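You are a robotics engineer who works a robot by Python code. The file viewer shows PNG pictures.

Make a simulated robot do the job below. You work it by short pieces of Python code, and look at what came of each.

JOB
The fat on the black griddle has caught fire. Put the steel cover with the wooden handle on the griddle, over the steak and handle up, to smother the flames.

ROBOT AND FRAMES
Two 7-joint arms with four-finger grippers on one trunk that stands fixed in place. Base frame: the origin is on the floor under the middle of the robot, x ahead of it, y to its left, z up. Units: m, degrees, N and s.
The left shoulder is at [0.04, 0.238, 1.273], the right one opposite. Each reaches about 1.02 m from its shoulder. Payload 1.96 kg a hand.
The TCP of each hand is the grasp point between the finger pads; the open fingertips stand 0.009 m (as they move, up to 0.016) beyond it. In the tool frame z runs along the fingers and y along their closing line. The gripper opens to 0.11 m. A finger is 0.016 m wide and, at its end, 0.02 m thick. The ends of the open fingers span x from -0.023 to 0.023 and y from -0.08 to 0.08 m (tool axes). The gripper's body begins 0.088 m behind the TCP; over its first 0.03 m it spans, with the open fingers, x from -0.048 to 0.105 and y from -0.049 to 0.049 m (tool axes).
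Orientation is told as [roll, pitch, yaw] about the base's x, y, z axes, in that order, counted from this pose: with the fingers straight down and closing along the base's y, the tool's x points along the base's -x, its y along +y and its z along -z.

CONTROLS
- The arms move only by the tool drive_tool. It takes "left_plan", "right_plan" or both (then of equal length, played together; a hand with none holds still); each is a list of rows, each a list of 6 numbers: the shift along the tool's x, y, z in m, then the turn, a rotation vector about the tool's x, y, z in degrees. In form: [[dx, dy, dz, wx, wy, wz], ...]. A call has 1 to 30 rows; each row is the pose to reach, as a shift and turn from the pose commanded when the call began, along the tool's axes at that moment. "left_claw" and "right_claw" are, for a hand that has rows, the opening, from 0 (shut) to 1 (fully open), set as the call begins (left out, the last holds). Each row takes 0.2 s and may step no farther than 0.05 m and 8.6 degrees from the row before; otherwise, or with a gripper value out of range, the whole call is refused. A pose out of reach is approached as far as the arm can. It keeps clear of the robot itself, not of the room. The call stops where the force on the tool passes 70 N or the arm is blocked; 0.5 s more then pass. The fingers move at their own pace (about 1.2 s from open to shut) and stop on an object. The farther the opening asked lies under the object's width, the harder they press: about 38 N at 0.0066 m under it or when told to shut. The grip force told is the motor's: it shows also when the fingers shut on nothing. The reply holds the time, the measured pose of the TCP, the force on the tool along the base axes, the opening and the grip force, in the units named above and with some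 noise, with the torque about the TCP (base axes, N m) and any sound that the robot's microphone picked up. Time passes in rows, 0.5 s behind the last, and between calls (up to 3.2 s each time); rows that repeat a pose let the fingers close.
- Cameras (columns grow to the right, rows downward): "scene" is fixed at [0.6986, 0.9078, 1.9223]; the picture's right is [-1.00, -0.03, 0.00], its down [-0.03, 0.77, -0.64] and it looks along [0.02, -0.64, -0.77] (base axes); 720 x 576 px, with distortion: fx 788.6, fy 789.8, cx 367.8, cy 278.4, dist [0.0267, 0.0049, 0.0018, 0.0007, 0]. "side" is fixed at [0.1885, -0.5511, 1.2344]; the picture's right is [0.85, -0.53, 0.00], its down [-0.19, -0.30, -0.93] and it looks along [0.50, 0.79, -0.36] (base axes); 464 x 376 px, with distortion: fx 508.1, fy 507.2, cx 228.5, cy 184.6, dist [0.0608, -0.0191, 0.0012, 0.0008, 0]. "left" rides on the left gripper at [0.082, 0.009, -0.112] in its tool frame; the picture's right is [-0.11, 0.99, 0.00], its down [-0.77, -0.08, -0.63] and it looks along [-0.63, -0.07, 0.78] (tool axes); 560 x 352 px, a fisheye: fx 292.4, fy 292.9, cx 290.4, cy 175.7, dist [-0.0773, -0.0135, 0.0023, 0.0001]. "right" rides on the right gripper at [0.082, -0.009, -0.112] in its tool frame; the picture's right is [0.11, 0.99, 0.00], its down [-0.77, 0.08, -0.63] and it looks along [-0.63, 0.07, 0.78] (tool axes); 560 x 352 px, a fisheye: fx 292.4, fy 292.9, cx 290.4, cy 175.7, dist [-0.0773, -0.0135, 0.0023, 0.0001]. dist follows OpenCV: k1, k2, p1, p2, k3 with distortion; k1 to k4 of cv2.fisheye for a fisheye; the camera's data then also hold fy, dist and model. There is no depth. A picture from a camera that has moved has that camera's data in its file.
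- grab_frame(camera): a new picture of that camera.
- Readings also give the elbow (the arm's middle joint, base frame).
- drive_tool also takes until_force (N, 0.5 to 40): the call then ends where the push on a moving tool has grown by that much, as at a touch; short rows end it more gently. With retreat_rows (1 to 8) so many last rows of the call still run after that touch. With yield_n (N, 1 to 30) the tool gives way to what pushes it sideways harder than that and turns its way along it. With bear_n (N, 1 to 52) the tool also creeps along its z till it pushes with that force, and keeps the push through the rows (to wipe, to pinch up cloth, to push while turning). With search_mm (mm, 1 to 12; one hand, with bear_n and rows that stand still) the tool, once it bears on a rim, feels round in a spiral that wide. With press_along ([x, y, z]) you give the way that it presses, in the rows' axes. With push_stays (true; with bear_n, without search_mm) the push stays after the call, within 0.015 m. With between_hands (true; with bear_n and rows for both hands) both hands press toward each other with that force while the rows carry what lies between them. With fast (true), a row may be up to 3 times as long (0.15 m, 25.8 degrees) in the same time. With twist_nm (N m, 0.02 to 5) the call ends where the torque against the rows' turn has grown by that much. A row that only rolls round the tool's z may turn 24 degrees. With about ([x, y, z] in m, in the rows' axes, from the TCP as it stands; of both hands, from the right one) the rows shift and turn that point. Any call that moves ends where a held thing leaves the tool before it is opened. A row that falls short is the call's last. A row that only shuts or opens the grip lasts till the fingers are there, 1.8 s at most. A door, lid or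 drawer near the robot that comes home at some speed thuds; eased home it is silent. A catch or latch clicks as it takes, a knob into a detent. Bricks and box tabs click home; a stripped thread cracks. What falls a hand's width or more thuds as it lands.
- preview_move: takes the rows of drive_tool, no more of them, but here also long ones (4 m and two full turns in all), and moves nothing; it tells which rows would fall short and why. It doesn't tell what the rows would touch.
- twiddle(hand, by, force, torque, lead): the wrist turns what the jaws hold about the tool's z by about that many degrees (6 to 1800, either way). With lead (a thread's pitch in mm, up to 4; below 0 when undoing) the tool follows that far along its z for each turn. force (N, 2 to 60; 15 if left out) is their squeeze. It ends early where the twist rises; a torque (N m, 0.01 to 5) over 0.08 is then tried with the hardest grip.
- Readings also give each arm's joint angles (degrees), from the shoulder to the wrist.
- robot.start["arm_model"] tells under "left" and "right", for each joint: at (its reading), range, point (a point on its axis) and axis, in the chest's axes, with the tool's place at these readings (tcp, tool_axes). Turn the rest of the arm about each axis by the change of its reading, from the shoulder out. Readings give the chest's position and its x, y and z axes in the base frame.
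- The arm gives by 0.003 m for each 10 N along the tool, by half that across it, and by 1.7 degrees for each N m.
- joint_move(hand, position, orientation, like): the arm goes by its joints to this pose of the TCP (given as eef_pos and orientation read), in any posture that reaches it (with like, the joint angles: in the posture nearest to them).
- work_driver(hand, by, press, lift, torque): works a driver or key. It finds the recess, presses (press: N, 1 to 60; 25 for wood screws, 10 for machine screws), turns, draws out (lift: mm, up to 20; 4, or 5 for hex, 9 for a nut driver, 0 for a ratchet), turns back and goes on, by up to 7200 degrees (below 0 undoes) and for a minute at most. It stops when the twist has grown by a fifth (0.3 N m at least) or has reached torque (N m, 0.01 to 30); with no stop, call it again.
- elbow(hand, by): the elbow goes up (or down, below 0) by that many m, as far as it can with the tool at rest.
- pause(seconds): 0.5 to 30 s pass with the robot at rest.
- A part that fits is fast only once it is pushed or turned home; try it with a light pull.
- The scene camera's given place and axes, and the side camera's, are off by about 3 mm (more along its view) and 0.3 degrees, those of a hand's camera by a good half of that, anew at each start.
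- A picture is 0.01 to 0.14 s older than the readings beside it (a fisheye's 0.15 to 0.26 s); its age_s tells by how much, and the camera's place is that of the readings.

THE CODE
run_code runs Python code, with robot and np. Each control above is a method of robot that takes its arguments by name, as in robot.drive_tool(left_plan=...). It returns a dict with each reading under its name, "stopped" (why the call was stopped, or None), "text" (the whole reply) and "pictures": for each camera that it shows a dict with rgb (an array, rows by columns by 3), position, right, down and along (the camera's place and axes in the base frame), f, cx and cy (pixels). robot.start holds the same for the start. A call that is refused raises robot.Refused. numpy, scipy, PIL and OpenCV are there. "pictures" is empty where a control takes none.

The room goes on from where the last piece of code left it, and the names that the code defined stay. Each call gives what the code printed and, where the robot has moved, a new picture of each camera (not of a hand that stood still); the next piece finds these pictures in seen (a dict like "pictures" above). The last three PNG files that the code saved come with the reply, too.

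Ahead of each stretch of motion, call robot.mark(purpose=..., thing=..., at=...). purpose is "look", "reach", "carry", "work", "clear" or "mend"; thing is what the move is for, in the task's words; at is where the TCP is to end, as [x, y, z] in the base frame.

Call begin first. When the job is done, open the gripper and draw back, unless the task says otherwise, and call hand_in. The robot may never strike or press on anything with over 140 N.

Request:
begin()

```text
The code runs in /workdir/runs/start0.
t: 0.0
left_eef_pos: [0.4332, 0.3008, 1.1133]
left_orientation: [-0.1, -0.1, 11.3]
left_ft_force: [-1.0, 0.5, 0.7]
left_torque: [0.02, -0.02, 0.0]
left_width: 0.1101
left_gripper_force: 0.0
left_joint angles: [93.3, 60.9, -81.9, 129.7, -122.7, 120.3, -140.3]
left_elbow: [0.2823, 0.6091, 1.2919]
right_eef_pos: [0.4293, -0.1234, 1.0931]
right_orientation: [0.1, 0.0, 11.0]
right_ft_force: [-0.6, -0.9, -0.8]
right_torque: [-0.04, 0.02, 0.0]
right_width: 0.1101
right_gripper_force: 0.1
right_joint angles: [90.6, 35.2, -82.1, 128.9, -124.3, 118.4, -137.0]
right_elbow: [0.4187, -0.4662, 1.2804]
chest position: [0.0001, 0.0007, 1.2736]
chest axes: [[1.0, 0.0, 0.0], [0.0, 1.0, 0.0], [0.0, 0.0, 1.0]]
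at 0 s; pictures: scene, right, left, side
```

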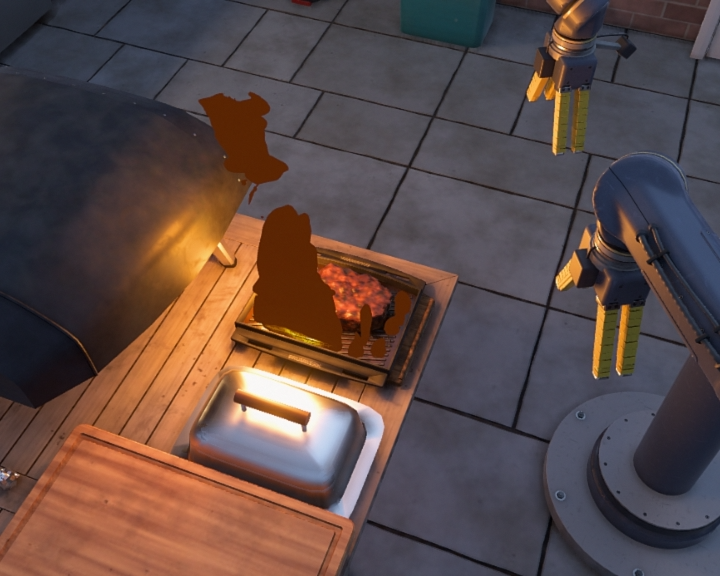

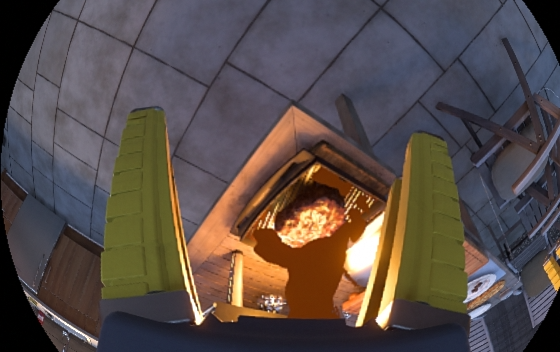

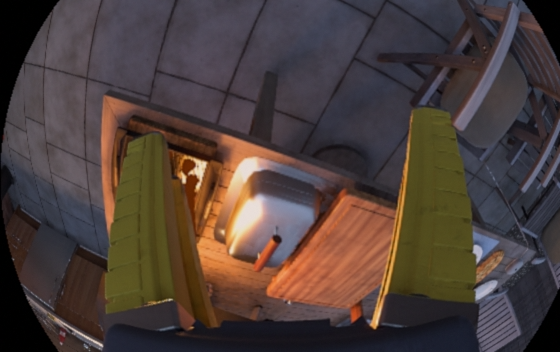

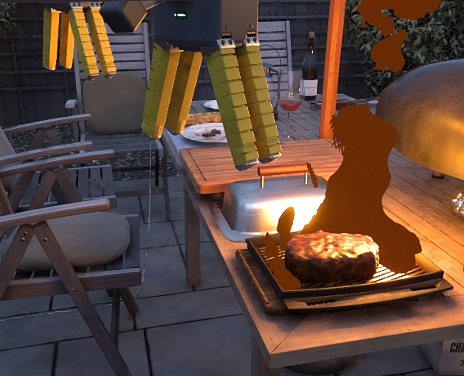

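```python
from PIL import Image
import cv2, os
print(robot.start.keys())
P=robot.start['pictures']
for k,v in P.items():
    print(k,{a:(b if a!='rgb' else b.shape) for a,b in v.items()})
def crop(pic,box,s,name):
    im=Image.fromarray(pic['rgb']).crop(box)
    im=im.resize((im.width*s,im.height*s),Image.BICUBIC); im.save(name)
crop(P['scene'],(160,200,480,540),3,'a.png')
crop(P['side'],(190,130,464,340),4,'b.png')
crop(P['left'],(100,100,400,330),4,'c.png')
print(robot.start['arm_model'])
```

```text
dict_keys(['stopped', 'text', 't', 'left_eef_pos', 'left_orientation', 'left_ft_force', 'left_torque', 'left_width', 'left_gripper_force', 'left_joint angles', 'left_elbow', 'right_eef_pos', 'right_orientation', 'right_ft_force', 'right_torque', 'right_width', 'right_gripper_force', 'right_joint angles', 'right_elbow', 'chest position', 'chest axes', 'pictures', 'arm_model'])
scene {'position': array([0.6986, 0.9078, 1.9223]), 'right': array([-0.9994, -0.0348,  0.    ]), 'down': array([-0.0268,  0.7694, -0.6382]), 'along': array([ 0.0222, -0.6378, -0.7698]), 'f': 788.6, 'cx': 367.8, 'cy': 278.4, 'fy': 789.8, 'dist': array([0.0267, 0.0049, 0.0018, 0.0007, 0.    ]), 'model': 'radial', 'age_s': 0.083, 'rgb': (576, 720, 3)}
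right {'position': array([ 0.3501, -0.1475,  1.2059]), 'right': array([-2.963e-01,  9.551e-01, -5.000e-04]), 'down': array([0.7416, 0.2303, 0.63  ]), 'along': array([ 0.6018,  0.1863, -0.7767]), 'f': 292.4, 'cx': 290.4, 'cy': 175.7, 'fy': 292.9, 'dist': array([-0.0773, -0.0135,  0.0023,  0.0001]), 'model': 'fisheye', 'age_s': 0.187, 'rgb': (352, 560, 3)}
left {'position': array([0.351 , 0.2944, 1.2265]), 'right': array([-0.0903,  0.9959, -0.0014]), 'down': array([0.7742, 0.0711, 0.6289]), 'along': array([ 0.6264,  0.0557, -0.7775]), 'f': 292.4, 'cx': 290.4, 'cy': 175.7, 'fy': 292.9, 'dist': array([-0.0773, -0.0135,  0.0023,  0.0001]), 'model': 'fisheye', 'age_s': 0.191, 'rgb': (352, 560, 3)}
side {'position': array([ 0.1885, -0.5511,  1.2344]), 'right': array([ 0.8473, -0.5311,  0.    ]), 'down': array([-0.1889, -0.3015, -0.9346]), 'along': array([ 0.4963,  0.7919, -0.3558]), 'f': 508.1, 'cx': 228.5, 'cy': 184.6, 'fy': 507.2, 'dist': array([ 0.0608, -0.0191,  0.0012,  0.0008,  0.    ]), 'model': 'radial', 'age_s': 0.087, 'rgb': (376, 464, 3)}
{'left': {'at': [93.35, 60.91, -81.89, 129.71, -122.67, 120.31, -140.31], 'range': [[-66.0, 170.0], [-23.0, 147.0], [-147.0, 147.0], [2.0, 144.0], [-164.0, 164.0], [-164.0, 164.0], [-172.0, 172.0]], 'point': [[0.04, 0.1611, 0.0], [0.04, 0.2383, 0.0], [0.1044, 0.3543, 0.0038], [0.2831, 0.6091, 0.0189], [0.3517, 0.5191, 0.0379], [0.433, 0.3022, 0.068], [0.433, 0.3021, 0.013]], 'axis': [[0.0, -1.0, 0.0], [-0.0584, 0.0, 0.9983], [-0.4854, -0.8738, -0.0284], [0.1809, -0.0686, -0.9811], [-0.3479, 0.9286, -0.1291], [0.412, 0.7623, 0.4991], [0.0006, 0.0011, 1.0]], 'slides': [False, False, False, False, False, False, False], 'tcp': [0.4329, 0.3019, -0.1598], 'tool_axes': [[-0.9806, -0.1959, 0.0008], [-0.1959, 0.9806, -0.001], [-0.0006, -0.0011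, -1.0]]}, 'right': {'at': [90.61, 35.16, -82.08, 128.88, -124.35, 118.37, -137.03], 'range': [[-66.0, 170.0], [-23.0, 147.0], [-147.0, 147.0], [2.0, 144.0], [-164.0, 164.0], [-164.0, 164.0], [-172.0, 172.0]], 'point': [[0.04, -0.1611, 0.0], [0.04, -0.2383, 0.0], [0.1485, -0.3148, 0.0012], [0.4206, -0.4664, 0.0086], [0.4457, -0.3554, 0.0236], [0.4293, -0.1237, 0.0484], [0.4293, -0.1237, -0.0066]], 'axis': [[0.0, -1.0, 0.0], [0.0107, 0.0, -0.9999], [0.8175, -0.5759, 0.0088], [-0.09, -0.1126, 0.9896], [-0.0702, 0.9918, 0.1065], [-0.7014, 0.5083, -0.4996], [-0.0005, 0.0004, -1.0]], 'slides': [False, False, False, False, False, False, False], 'tcp': [0.4292, -0.1236, -0.1794], 'tool_axes': [[-0.9813, -0.1925, 0.0004], [-0.1925, 0.9813, 0.0005], [-0.0005, 0.0004, -1.0]]}}
at 0 s; pictures: a.png, b.png, c.png
```

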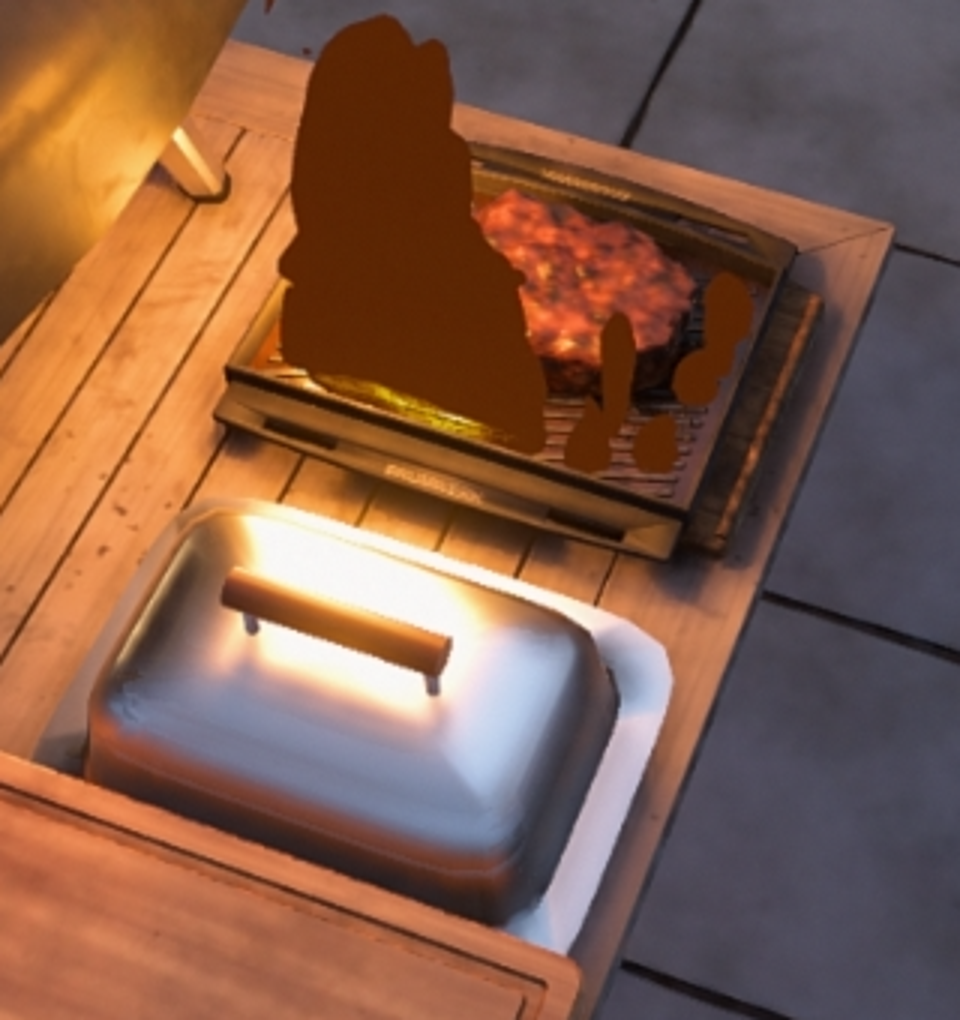

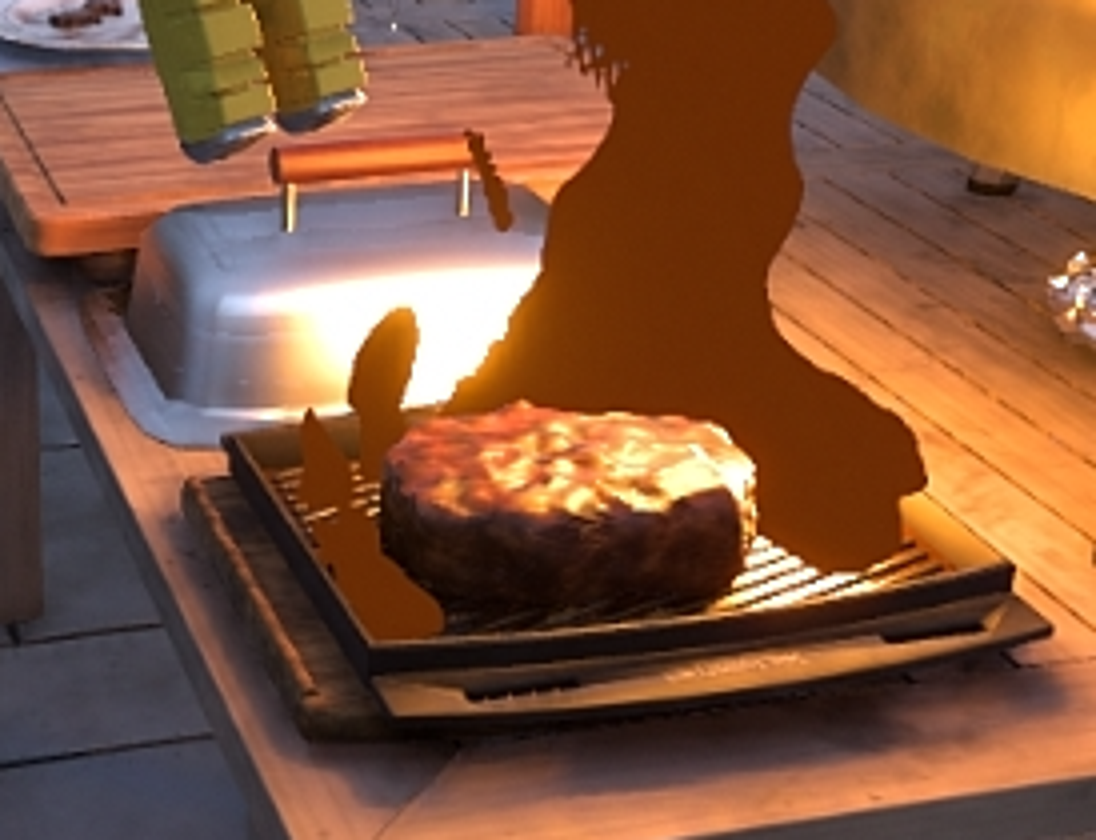

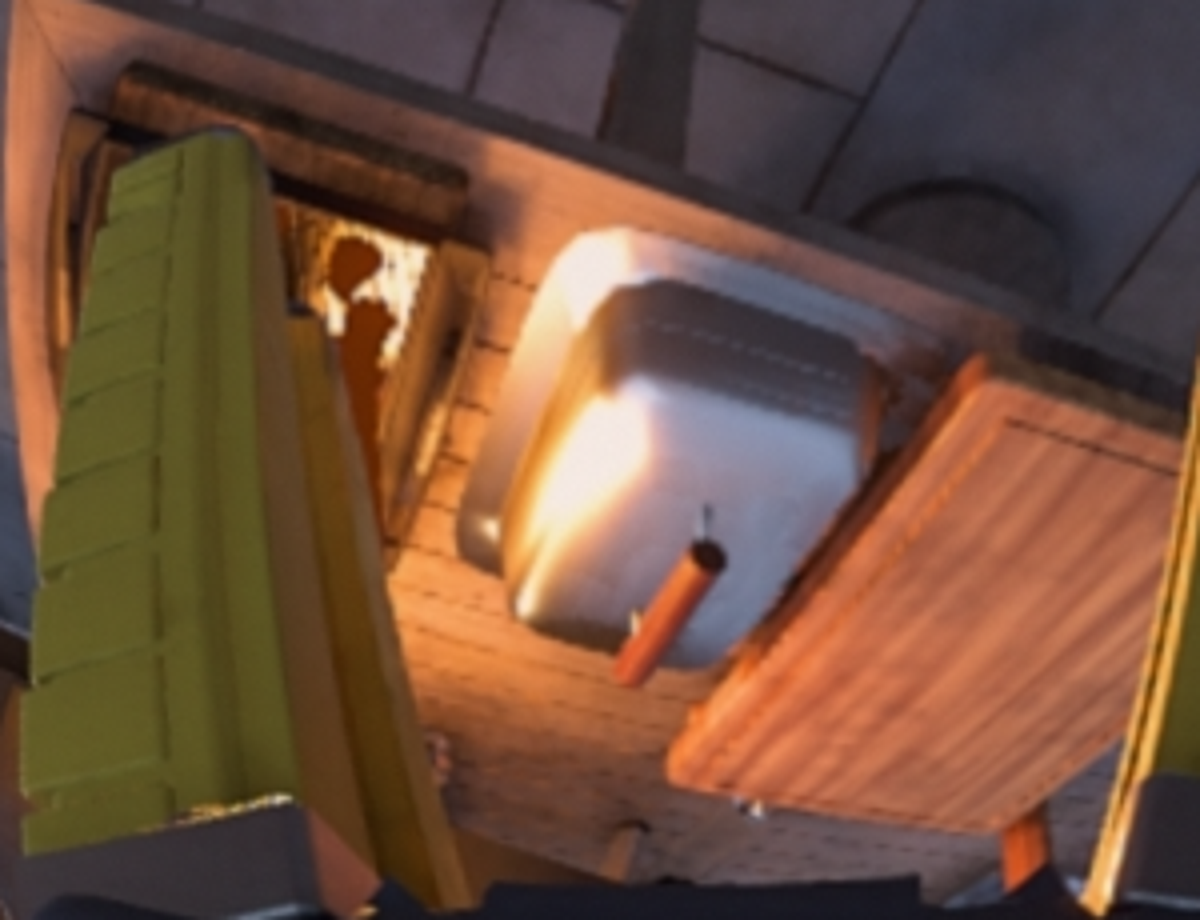

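```python
from scipy.spatial.transform import Rotation as Rot
from scipy.optimize import least_squares
def KD(p): return np.array([[p['f'],0,p['cx']],[0,p['fy'],p['cy']],[0,0,1.]]),np.array(p['dist'],float)
def Rc(p): return np.array([p['right'],p['down'],p['along']])
def ray(p,uv):
    K,D=KD(p); a=np.array(uv,float).reshape(1,1,2)
    n=(cv2.fisheye.undistortPoints(a,K,D) if p['model']=='fisheye' else cv2.undistortPoints(a,K,D)).ravel()
    d=Rc(p).T@np.array([n[0],n[1],1]); return np.array(p['position']),d/np.linalg.norm(d)
def proj(p,X):
    K,D=KD(p); X=np.atleast_2d(np.array(X,float)); c=(X-p['position'])@Rc(p).T
    if p['model']=='fisheye': u,_=cv2.fisheye.projectPoints(c.reshape(-1,1,3),np.zeros(3),np.zeros(3),K,D)
    else: u,_=cv2.projectPoints(c,np.zeros(3),np.zeros(3),K,D)
    return u.reshape(-1,2)
def tri(obs):
    A=np.zeros((3,3));b=np.zeros(3);rs=[ray(p,uv) for p,uv in obs]
    for o,d in rs:
        M=np.eye(3)-np.outer(d,d);A+=M;b+=M@o
    X=np.linalg.solve(A,b)
    return X,[round(float(np.linalg.norm(np.cross(X-o,d))),4) for o,d in rs]
def onz(p,uv,z):
    o,d=ray(p,uv); return o+d*(z-o[2])/d[2]
stack={}
for cam in ['scene','side','left','right']:
    L=[]
    for i in range(8):
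        r=robot.grab_frame(camera=cam); L.append(r['pictures'][cam])
    stack[cam]=L
print(r['t'] if 't' in r else r['text'])
M={}
for cam,L in stack.items():
    q=dict(L[-1]); q['rgb']=np.mean([l['rgb'] for l in L],0).astype(np.uint8); M[cam]=q
def cropg(pic,box,s,name,g=1.0,pts=None,lines=None):
    a=(255*(pic['rgb']/255.)**g).astype(np.uint8)
    im=Image.fromarray(a).crop(box)
    im=np.array(im.resize((im.width*s,im.height*s),Image.BICUBIC))
    f=lambda u:(int(round((u[0]+.5-box[0])*s-.5)),int(round((u[1]+.5-box[1])*s-.5)))
    if pts is not None:
        for u in proj(pic,pts): cv2.circle(im,f(u),3,(0,255,0),-1)
    for l in (lines or []):
        U=proj(pic,l)
        for i in range(len(U)-1): cv2.line(im,f(U[i]),f(U[i+1]),(0,255,255),1,cv2.LINE_AA)
    Image.fromarray(im).save(name)
cropg(M['scene'],(160,350,400,540),5,'a.png')
cropg(M['side'],(180,140,350,260),7,'b.png',0.8)
cropg(M['scene'],(220,230,460,400),5,'c.png',0.7)
```

```text
taken
at 0 s; pictures: a.png, b.png, c.png
```

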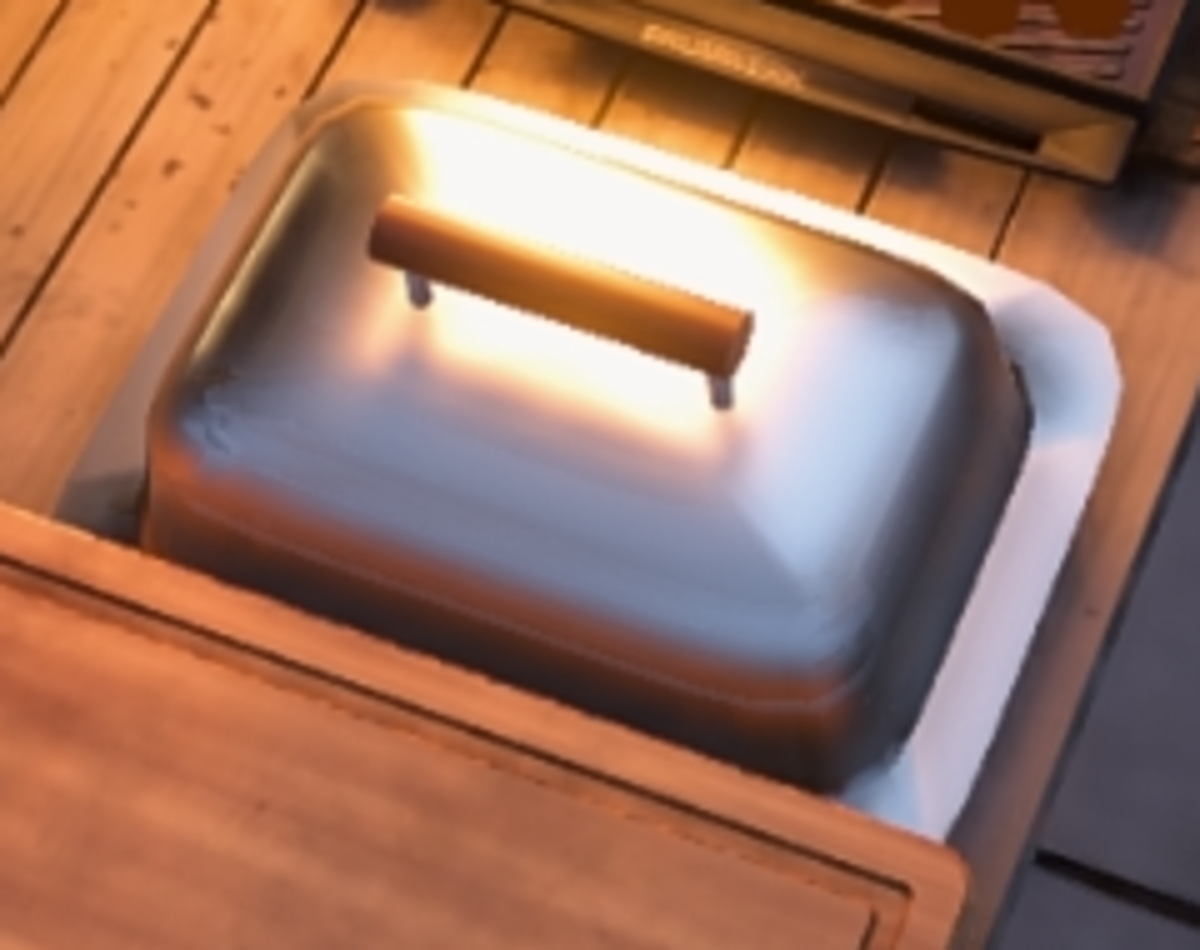

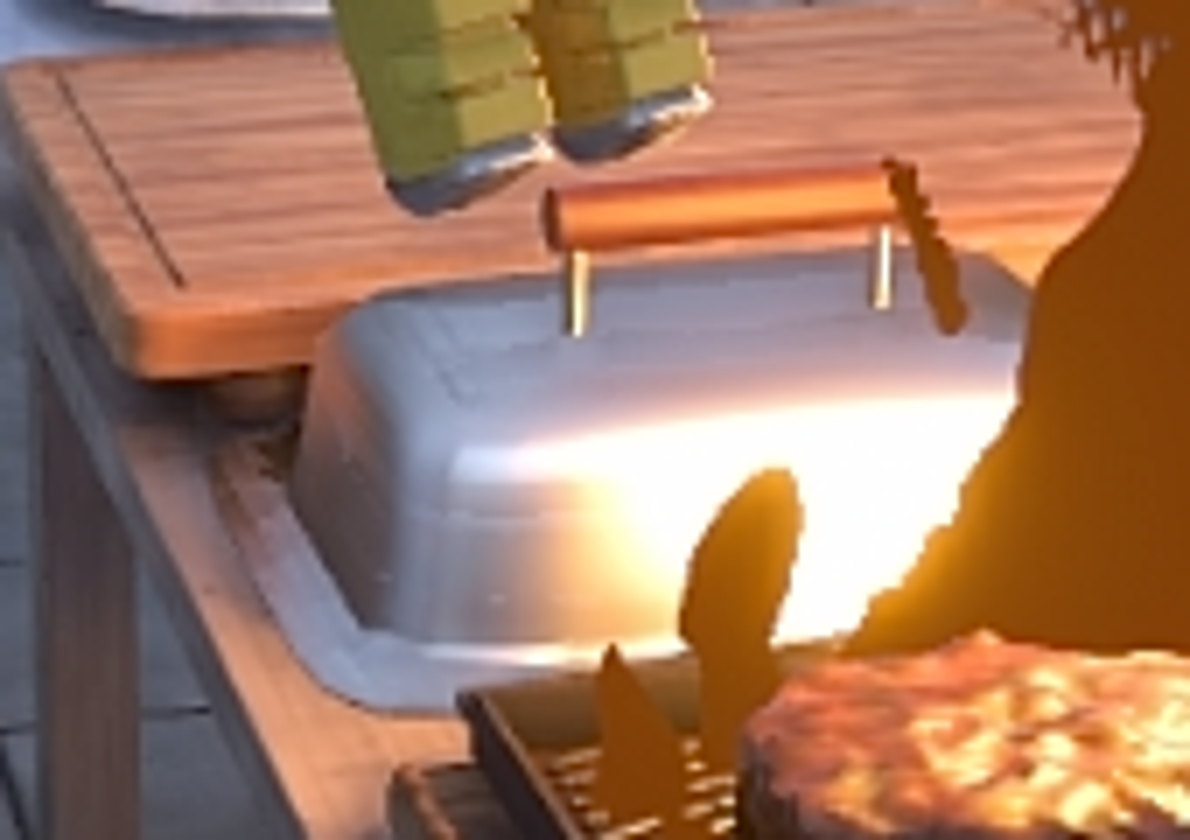

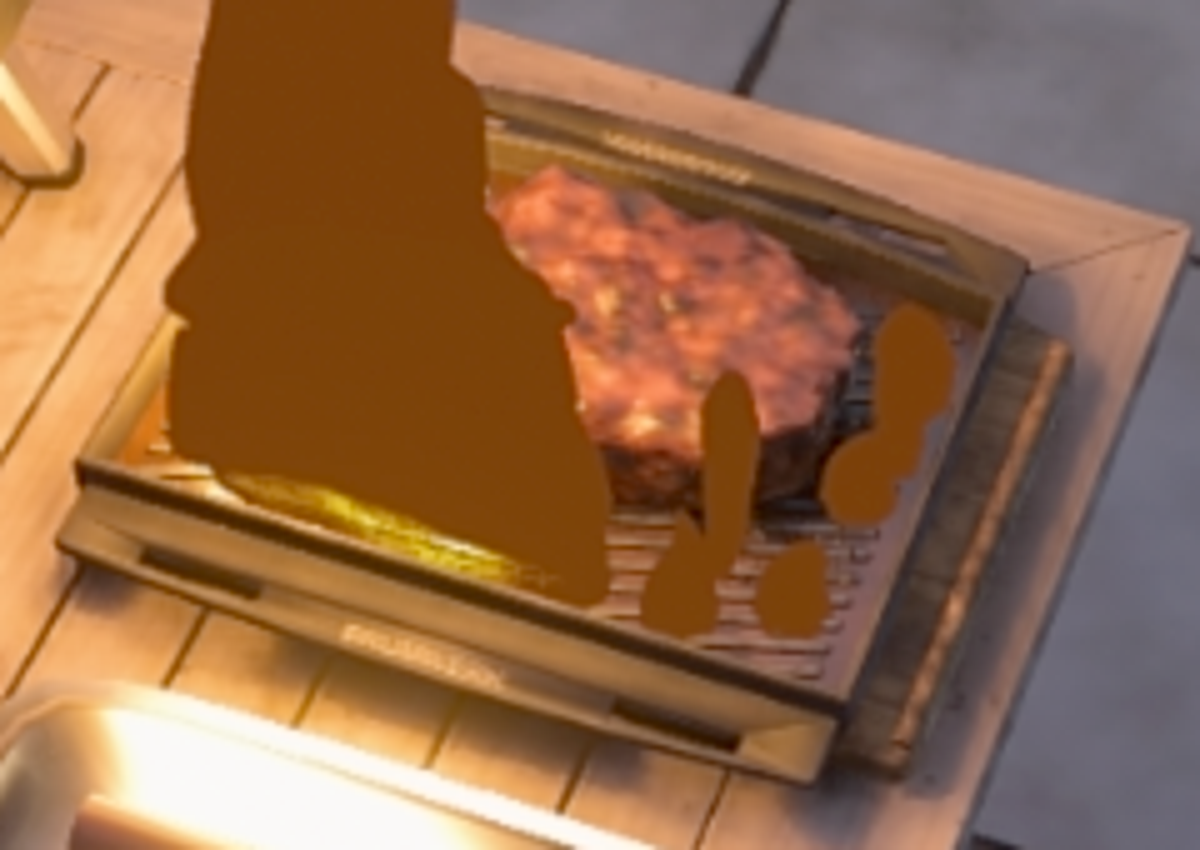

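```python
cropg(M['side'],(224,210,464,330),5,'a.png',0.6)
cropg(M['left'],(190,140,370,310),6,'b.png',0.7)
cropg(M['right'],(210,120,410,290),6,'c.png',0.7)
```

```text
at 0 s; pictures: a.png, b.png, c.png
```

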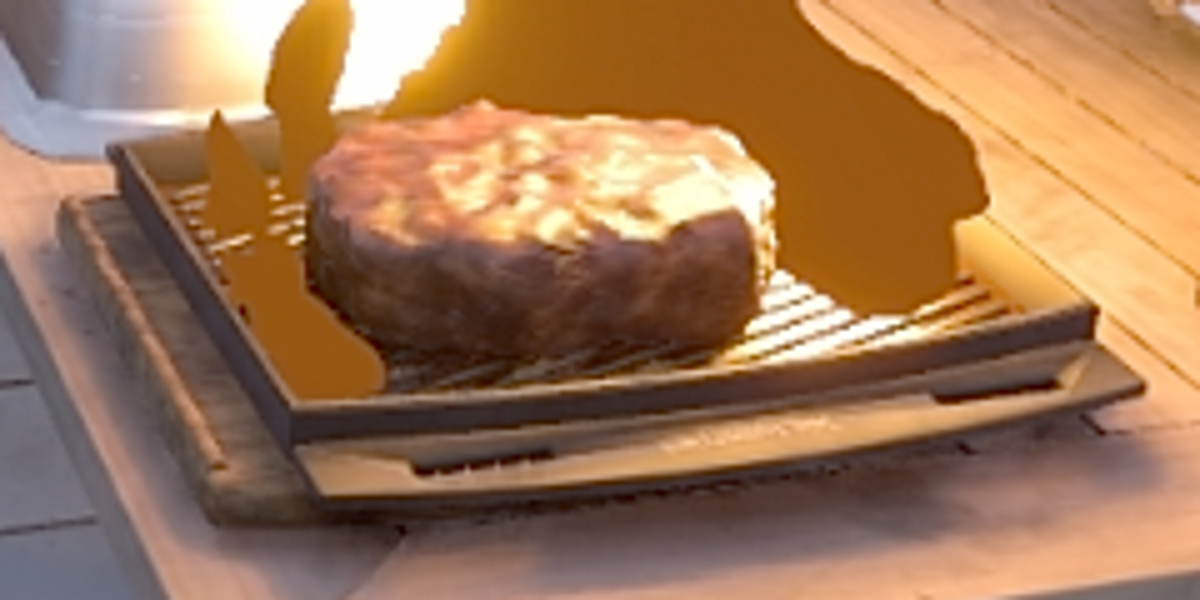

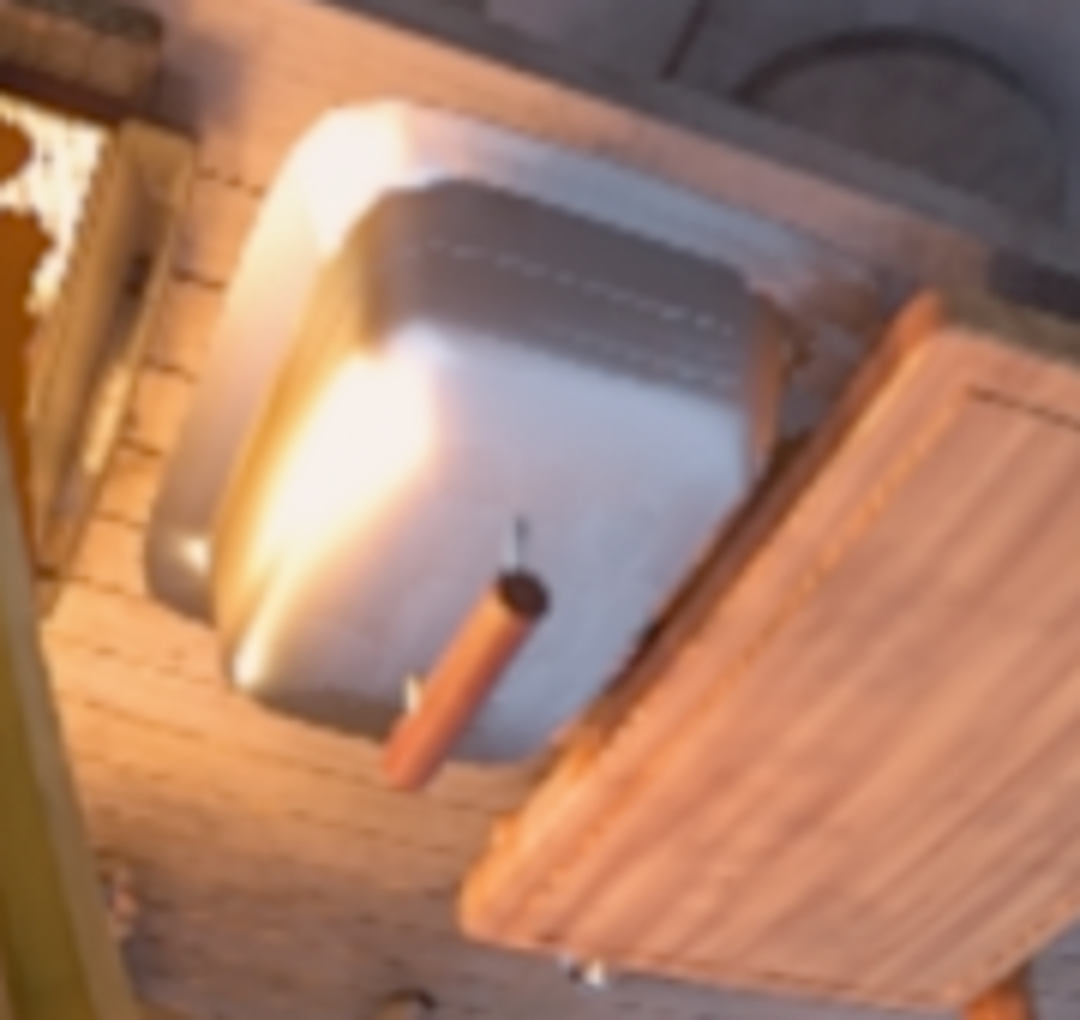

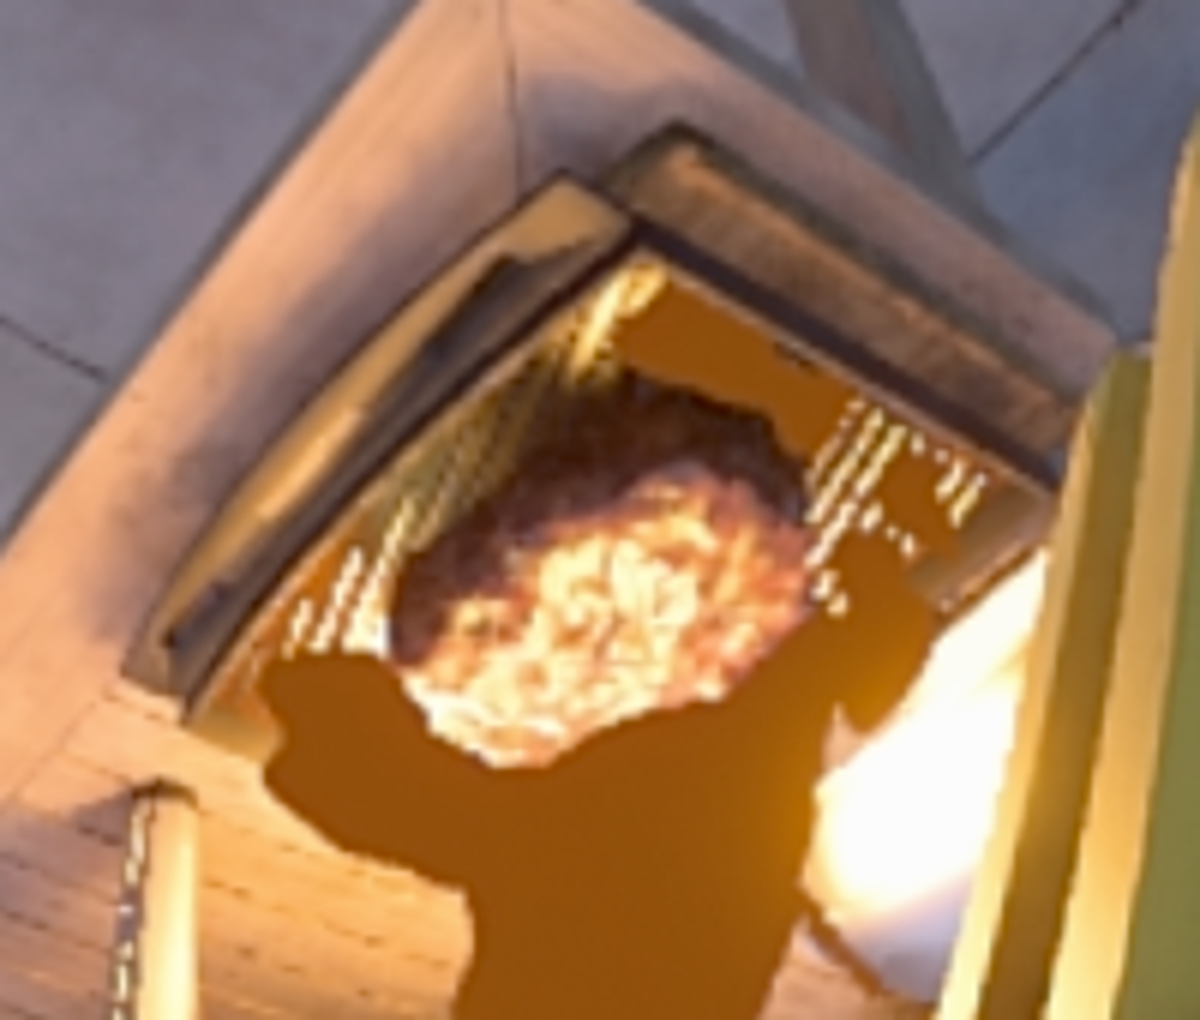

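```python
np.set_printoptions(precision=4,suppress=True)
def cc(box0,s): return lambda x,y:(box0[0]+(x+.5)/s-.5,box0[1]+(y+.5)/s-.5)
sA=cc((160,350),5); sB=cc((180,140),7); sC=cc((220,230),5); sD=cc((224,210),5); lE=cc((190,140),6); rF=cc((210,120),6)
S,D,Lc,Rr=M['scene'],M['side'],M['left'],M['right']
pts={
'post near':[(S,sA(722,402)),(D,sB(575,334)),(Lc,lE(518,520))],
'post far':[(S,sA(421,299)),(D,sB(881,307)),(Lc,lE(413,680))],
'handle near':[(S,sA(741,343)),(D,sB(552,220)),(Lc,lE(523,595))],
'handle far':[(S,sA(381,229)),(D,sB(900,193)),(Lc,lE(406,768))],
'g near-left':[(S,sC(846,704)),(D,sD(108,146))],
'g near-right':[(S,sC(1005,296)),(D,sD(292,408)),(Rr,rF(640,248))],
'g far-right':[(D,sD(1098,305)),(Rr,rF(188,722))],
'board groove':[(S,sA(910,890)),(D,sB(185,287)),(Lc,lE(970,392))],
'table corner':[(S,sC(1188,228)),(D,(270.5,353.5)),(Rr,(293.5,107))],
'g handle nr':[(S,sC(1028,262)),(D,sD(325,498)),(Rr,rF(562,178))],
'steak tip':[(S,sC(742,400)),(D,sD(482,101))],
}
T={}
for k,o in pts.items():
    T[k],e=tri(o); print(k,T[k],e)
```

```text
post near [0.8166 0.307  0.8231] [0.0025, 0.0024, 0.0022]
post far [0.9153 0.2728 0.8239] [0.0028, 0.0031, 0.0034]
handle near [0.8082 0.3092 0.8631] [0.0025, 0.0023, 0.0017]
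handle far [0.9218 0.2724 0.8625] [0.0039, 0.0044, 0.0033]
g near-left [0.685  0.1734 0.7898] [0.0041, 0.0041]
g near-right [ 0.6303 -0.0105  0.7879] [0.0027, 0.0034, 0.0031]
g far-right [ 0.8944 -0.1009  0.7894] [0.0028, 0.0028]
board groove [0.7534 0.4545 0.8072] [0.001, 0.0013, 0.0014]
table corner [ 0.5578 -0.0776  0.7487] [0.0019, 0.0016, 0.0005]
g handle nr [ 0.6214 -0.0381  0.7746] [0.002, 0.0025, 0.0023]
steak tip [0.7421 0.0604 0.8324] [0.0187, 0.0187]
at 0 s; pictures: none, as the robot has not moved
```

```python
pts.pop('steak tip')
pts['g handle nl']=[(S,sC(815,783)),(Lc,lE(197,145))]
pts['g handle fl']=[(S,sC(56,543)),(Lc,lE(48,615))]
cams={'scene':S,'side':D,'left':Lc,'right':Rr}
names=list(cams)
def adj(p,x):
    q=dict(p); R_=Rot.from_rotvec(x[3:]).as_matrix()
    q['position']=p['position']+x[:3]
    for k in('right','down','along'): q[k]=R_@p[k]
    return q
def nm(p): return [n for n in names if cams[n] is p][0]
keys=[k for k in pts if k not in('g handle fl',)]
def res(x):
    C={n:adj(cams[n],x[6*i:6*i+6]) for i,n in enumerate(names)}
    r=[]
    for i,n in enumerate(names):
        s=1 if i<2 else 0.7
        r+=list(x[6*i:6*i+3]/(0.003*s))+list(x[6*i+3:6*i+6]/np.radians(0.3*s))
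    for j,k in enumerate(keys):
        X=x[24+3*j:27+3*j]
        for p,uv in pts[k]:
            r+=list((proj(C[nm(p)],X)[0]-uv)/(0.5 if k not in('table corner','handle far') else 1.2))
    return np.array(r)
x0=np.r_[np.zeros(24),np.concatenate([tri(pts[k])[0] for k in keys])]
sol=least_squares(res,x0,x_scale=0.003,loss='soft_l1')
X=sol.x
ADJ={n:X[6*i:6*i+6] for i,n in enumerate(names)}
C={n:adj(cams[n],ADJ[n]) for n in names}
for n in names: print(n,ADJ[n][:3],np.degrees(ADJ[n][3:]))
for k,o in pts.items():
    T[k],e=tri([(C[nm(p)],uv) for p,uv in o]); print(k,T[k],e)
zr=np.mean([T[k][2] for k in('g near-left','g near-right','g far-right')])
T['g far-left']=onz(C['scene'],sC(76,462),zr); print('far-left',T['g far-left'])
hc=(T['post near']+T['post far'])/2
th=np.radians(-18.7); u=np.array([np.cos(th),np.sin(th),0]); v=np.array([-np.sin(th),np.cos(th),0])
loc=lambda X:np.array([(X-hc)@u,(X-hc)@v,X[2]])
for z in (0.752,):
  for n,f,l in [('scene',sA,[(950,835),(1030,645),(1110,440),(1122,385),(1108,328),(1060,290),(1000,265),(720,170),(440,85),(380,78),(330,85),(295,115),(190,280),(55,510)]),('left',lE,[(400,102),(330,110),(290,155),(225,295),(148,530),(150,590),(210,620),(600,160),(800,230),(870,272)]),('side',sB,[(210,470),(250,580),(295,660),(340,700),(410,713)])]:
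    for p in l: print(n,p,loc(onz(C[n],f(*p),z)))
print('dome base')
for n,f,l in [('scene',sA,[(1030,410),(1020,460),(905,745),(840,795),(1015,365)]),('left',lE,[(460,178),(385,195),(330,260),(740,270)]),('side',sB,[(290,490),(360,625),(430,642)])]:
    for p in l: print(n,p,loc(onz(C[n],f(*p),0.754)))
print('board')
for p in [(0,500),(500,675),(940,843),(968,880)]: print(loc(onz(C['scene'],sA(*p),T['board groove'][2])))
for k in T: print(k,loc(T[k]))
```

```text
scene [-0.0003  0.0003 -0.0004] [-0.0508  0.0163 -0.1919]
side [ 0.0016 -0.0013 -0.0009] [ 0.1777  0.3114 -0.1995]
left [ 0.0005 -0.0001 -0.0008] [-0.0173  0.0057  0.0455]
right [-0.0011  0.0006  0.0018] [ 0.0431 -0.125   0.0536]
post near [0.8163 0.3054 0.8221] [0.0003, 0.0008, 0.001]
post far [0.915  0.2709 0.8225] [0.0009, 0.0008, 0.0014]
handle near [0.8081 0.3076 0.8621] [0.0005, 0.0005, 0.001]
handle far [0.9217 0.2704 0.8611] [0.0017, 0.002, 0.0009]
g near-left [0.6837 0.1708 0.7891] [0.002, 0.002]
g near-right [ 0.6291 -0.0111  0.7886] [0.0003, 0.0005, 0.0005]
g far-right [ 0.9051 -0.098   0.7818] [0.001, 0.001]
board groove [0.7534 0.4531 0.8066] [0.003, 0.0038, 0.0025]
table corner [ 0.5565 -0.078   0.7494] [0.001, 0.0015, 0.0019]
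g handle nr [ 0.6201 -0.0386  0.7753] [0.0005, 0.0002, 0.0005]
g handle nl [0.6957 0.1919 0.7756] [0.0008, 0.0008]
g handle fl [0.9674 0.1005 0.7712] [0.0014, 0.0014]
far-left [0.9622 0.0741 0.7865]
scene (950, 835) [-0.1575  0.0783  0.752 ]
scene (1030, 645) [-0.1586  0.0114  0.752 ]
scene (1110, 440) [-0.1579 -0.0655  0.752 ]
scene (1122, 385) [-0.1548 -0.086   0.752 ]
scene (1108, 328) [-0.1431 -0.1046  0.752 ]
scene (1060, 290) [-0.1229 -0.1126  0.752 ]
scene (1000, 265) [-0.1004 -0.1145  0.752 ]
scene (720, 170) [ 0.0041 -0.1158  0.752 ]
scene (440, 85) [ 0.1105 -0.1134  0.752 ]
scene (380, 78) [ 0.1317 -0.1087  0.752 ]
scene (330, 85) [ 0.1468 -0.0999  0.752 ]
scene (295, 115) [ 0.1526 -0.0845  0.752 ]
scene (190, 280) [ 0.1553 -0.013   0.752 ]
scene (55, 510) [0.1552 0.078  0.752 ]
left (400, 102) [-0.1556 -0.0865  0.752 ]
left (330, 110) [-0.1431 -0.1071  0.752 ]
left (290, 155) [-0.1195 -0.1139  0.752 ]
left (225, 295) [-0.0479 -0.1172  0.752 ]
left (148, 530) [ 0.0977 -0.113   0.752 ]
left (150, 590) [ 0.1386 -0.1028  0.752 ]
left (210, 620) [ 0.147  -0.0724  0.752 ]
left (600, 160) [-0.1604 -0.016   0.752 ]
left (800, 230) [-0.161   0.0606  0.752 ]
left (870, 272) [-0.154   0.0931  0.752 ]
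side (210, 470) [-0.1554  0.0832  0.752 ]
side (250, 580) [-0.1608 -0.0065  0.752 ]
side (295, 660) [-0.1596 -0.0656  0.752 ]
side (340, 700) [-0.1526 -0.0947  0.752 ]
side (410, 713) [-0.1346 -0.1079  0.752 ]
dome base
scene (1030, 410) [-0.1297 -0.0655  0.754 ]
scene (1020, 460) [-0.1331 -0.0473  0.754 ]
scene (905, 745) [-0.1341  0.0571  0.754 ]
scene (840, 795) [-0.1213  0.0791  0.754 ]
scene (1015, 365) [-0.1192 -0.0795  0.754 ]
left (460, 178) [-0.1355 -0.0571  0.754 ]
left (385, 195) [-0.118  -0.0782  0.754 ]
left (330, 260) [-0.082  -0.0866  0.754 ]
left (740, 270) [-0.1374  0.0486  0.754 ]
side (290, 490) [-0.1337  0.0554  0.754 ]
side (360, 625) [-0.1357 -0.051   0.754 ]
side (430, 642) [-0.1179 -0.0677  0.754 ]
board
[0.149  0.1022 0.8066]
[-0.0216  0.1006  0.8066]
[-0.165   0.1029  0.8066]
[-0.1767  0.1103  0.8066]
post near [-0.0523  0.0005  0.8221]
post far [ 0.0523 -0.0005  0.8225]
handle near [-0.0608 -0.0001  0.8621]
handle far [0.0588 0.0012 0.8611]
g near-left [-0.1347 -0.1695  0.7891]
g near-right [-0.1282 -0.3593  0.7886]
g far-right [ 0.1611 -0.3531  0.7818]
board groove [-0.1593  0.1203  0.8066]
table corner [-0.1755 -0.4459  0.7494]
g handle nr [-0.1279 -0.3882  0.7753]
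steak tip [-0.0441 -0.2553  0.8324]
g handle nl [-0.1302 -0.1457  0.7756]
g handle fl [ 0.1565 -0.1452  0.7712]
g far-left [ 0.16   -0.1718  0.7865]
at 0 s; pictures: none, as the robot has not moved
```

```python
cropg(C['side'],(176,140,256,220),13,'a.png',0.6)
cropg(C['scene'],(300,480,390,570),11,'b.png',0.7)
cropg(C['left'],(310,165,400,245),12,'c.png',0.6)
```

```text
at 0 s; pictures: a.png, b.png, c.png
```

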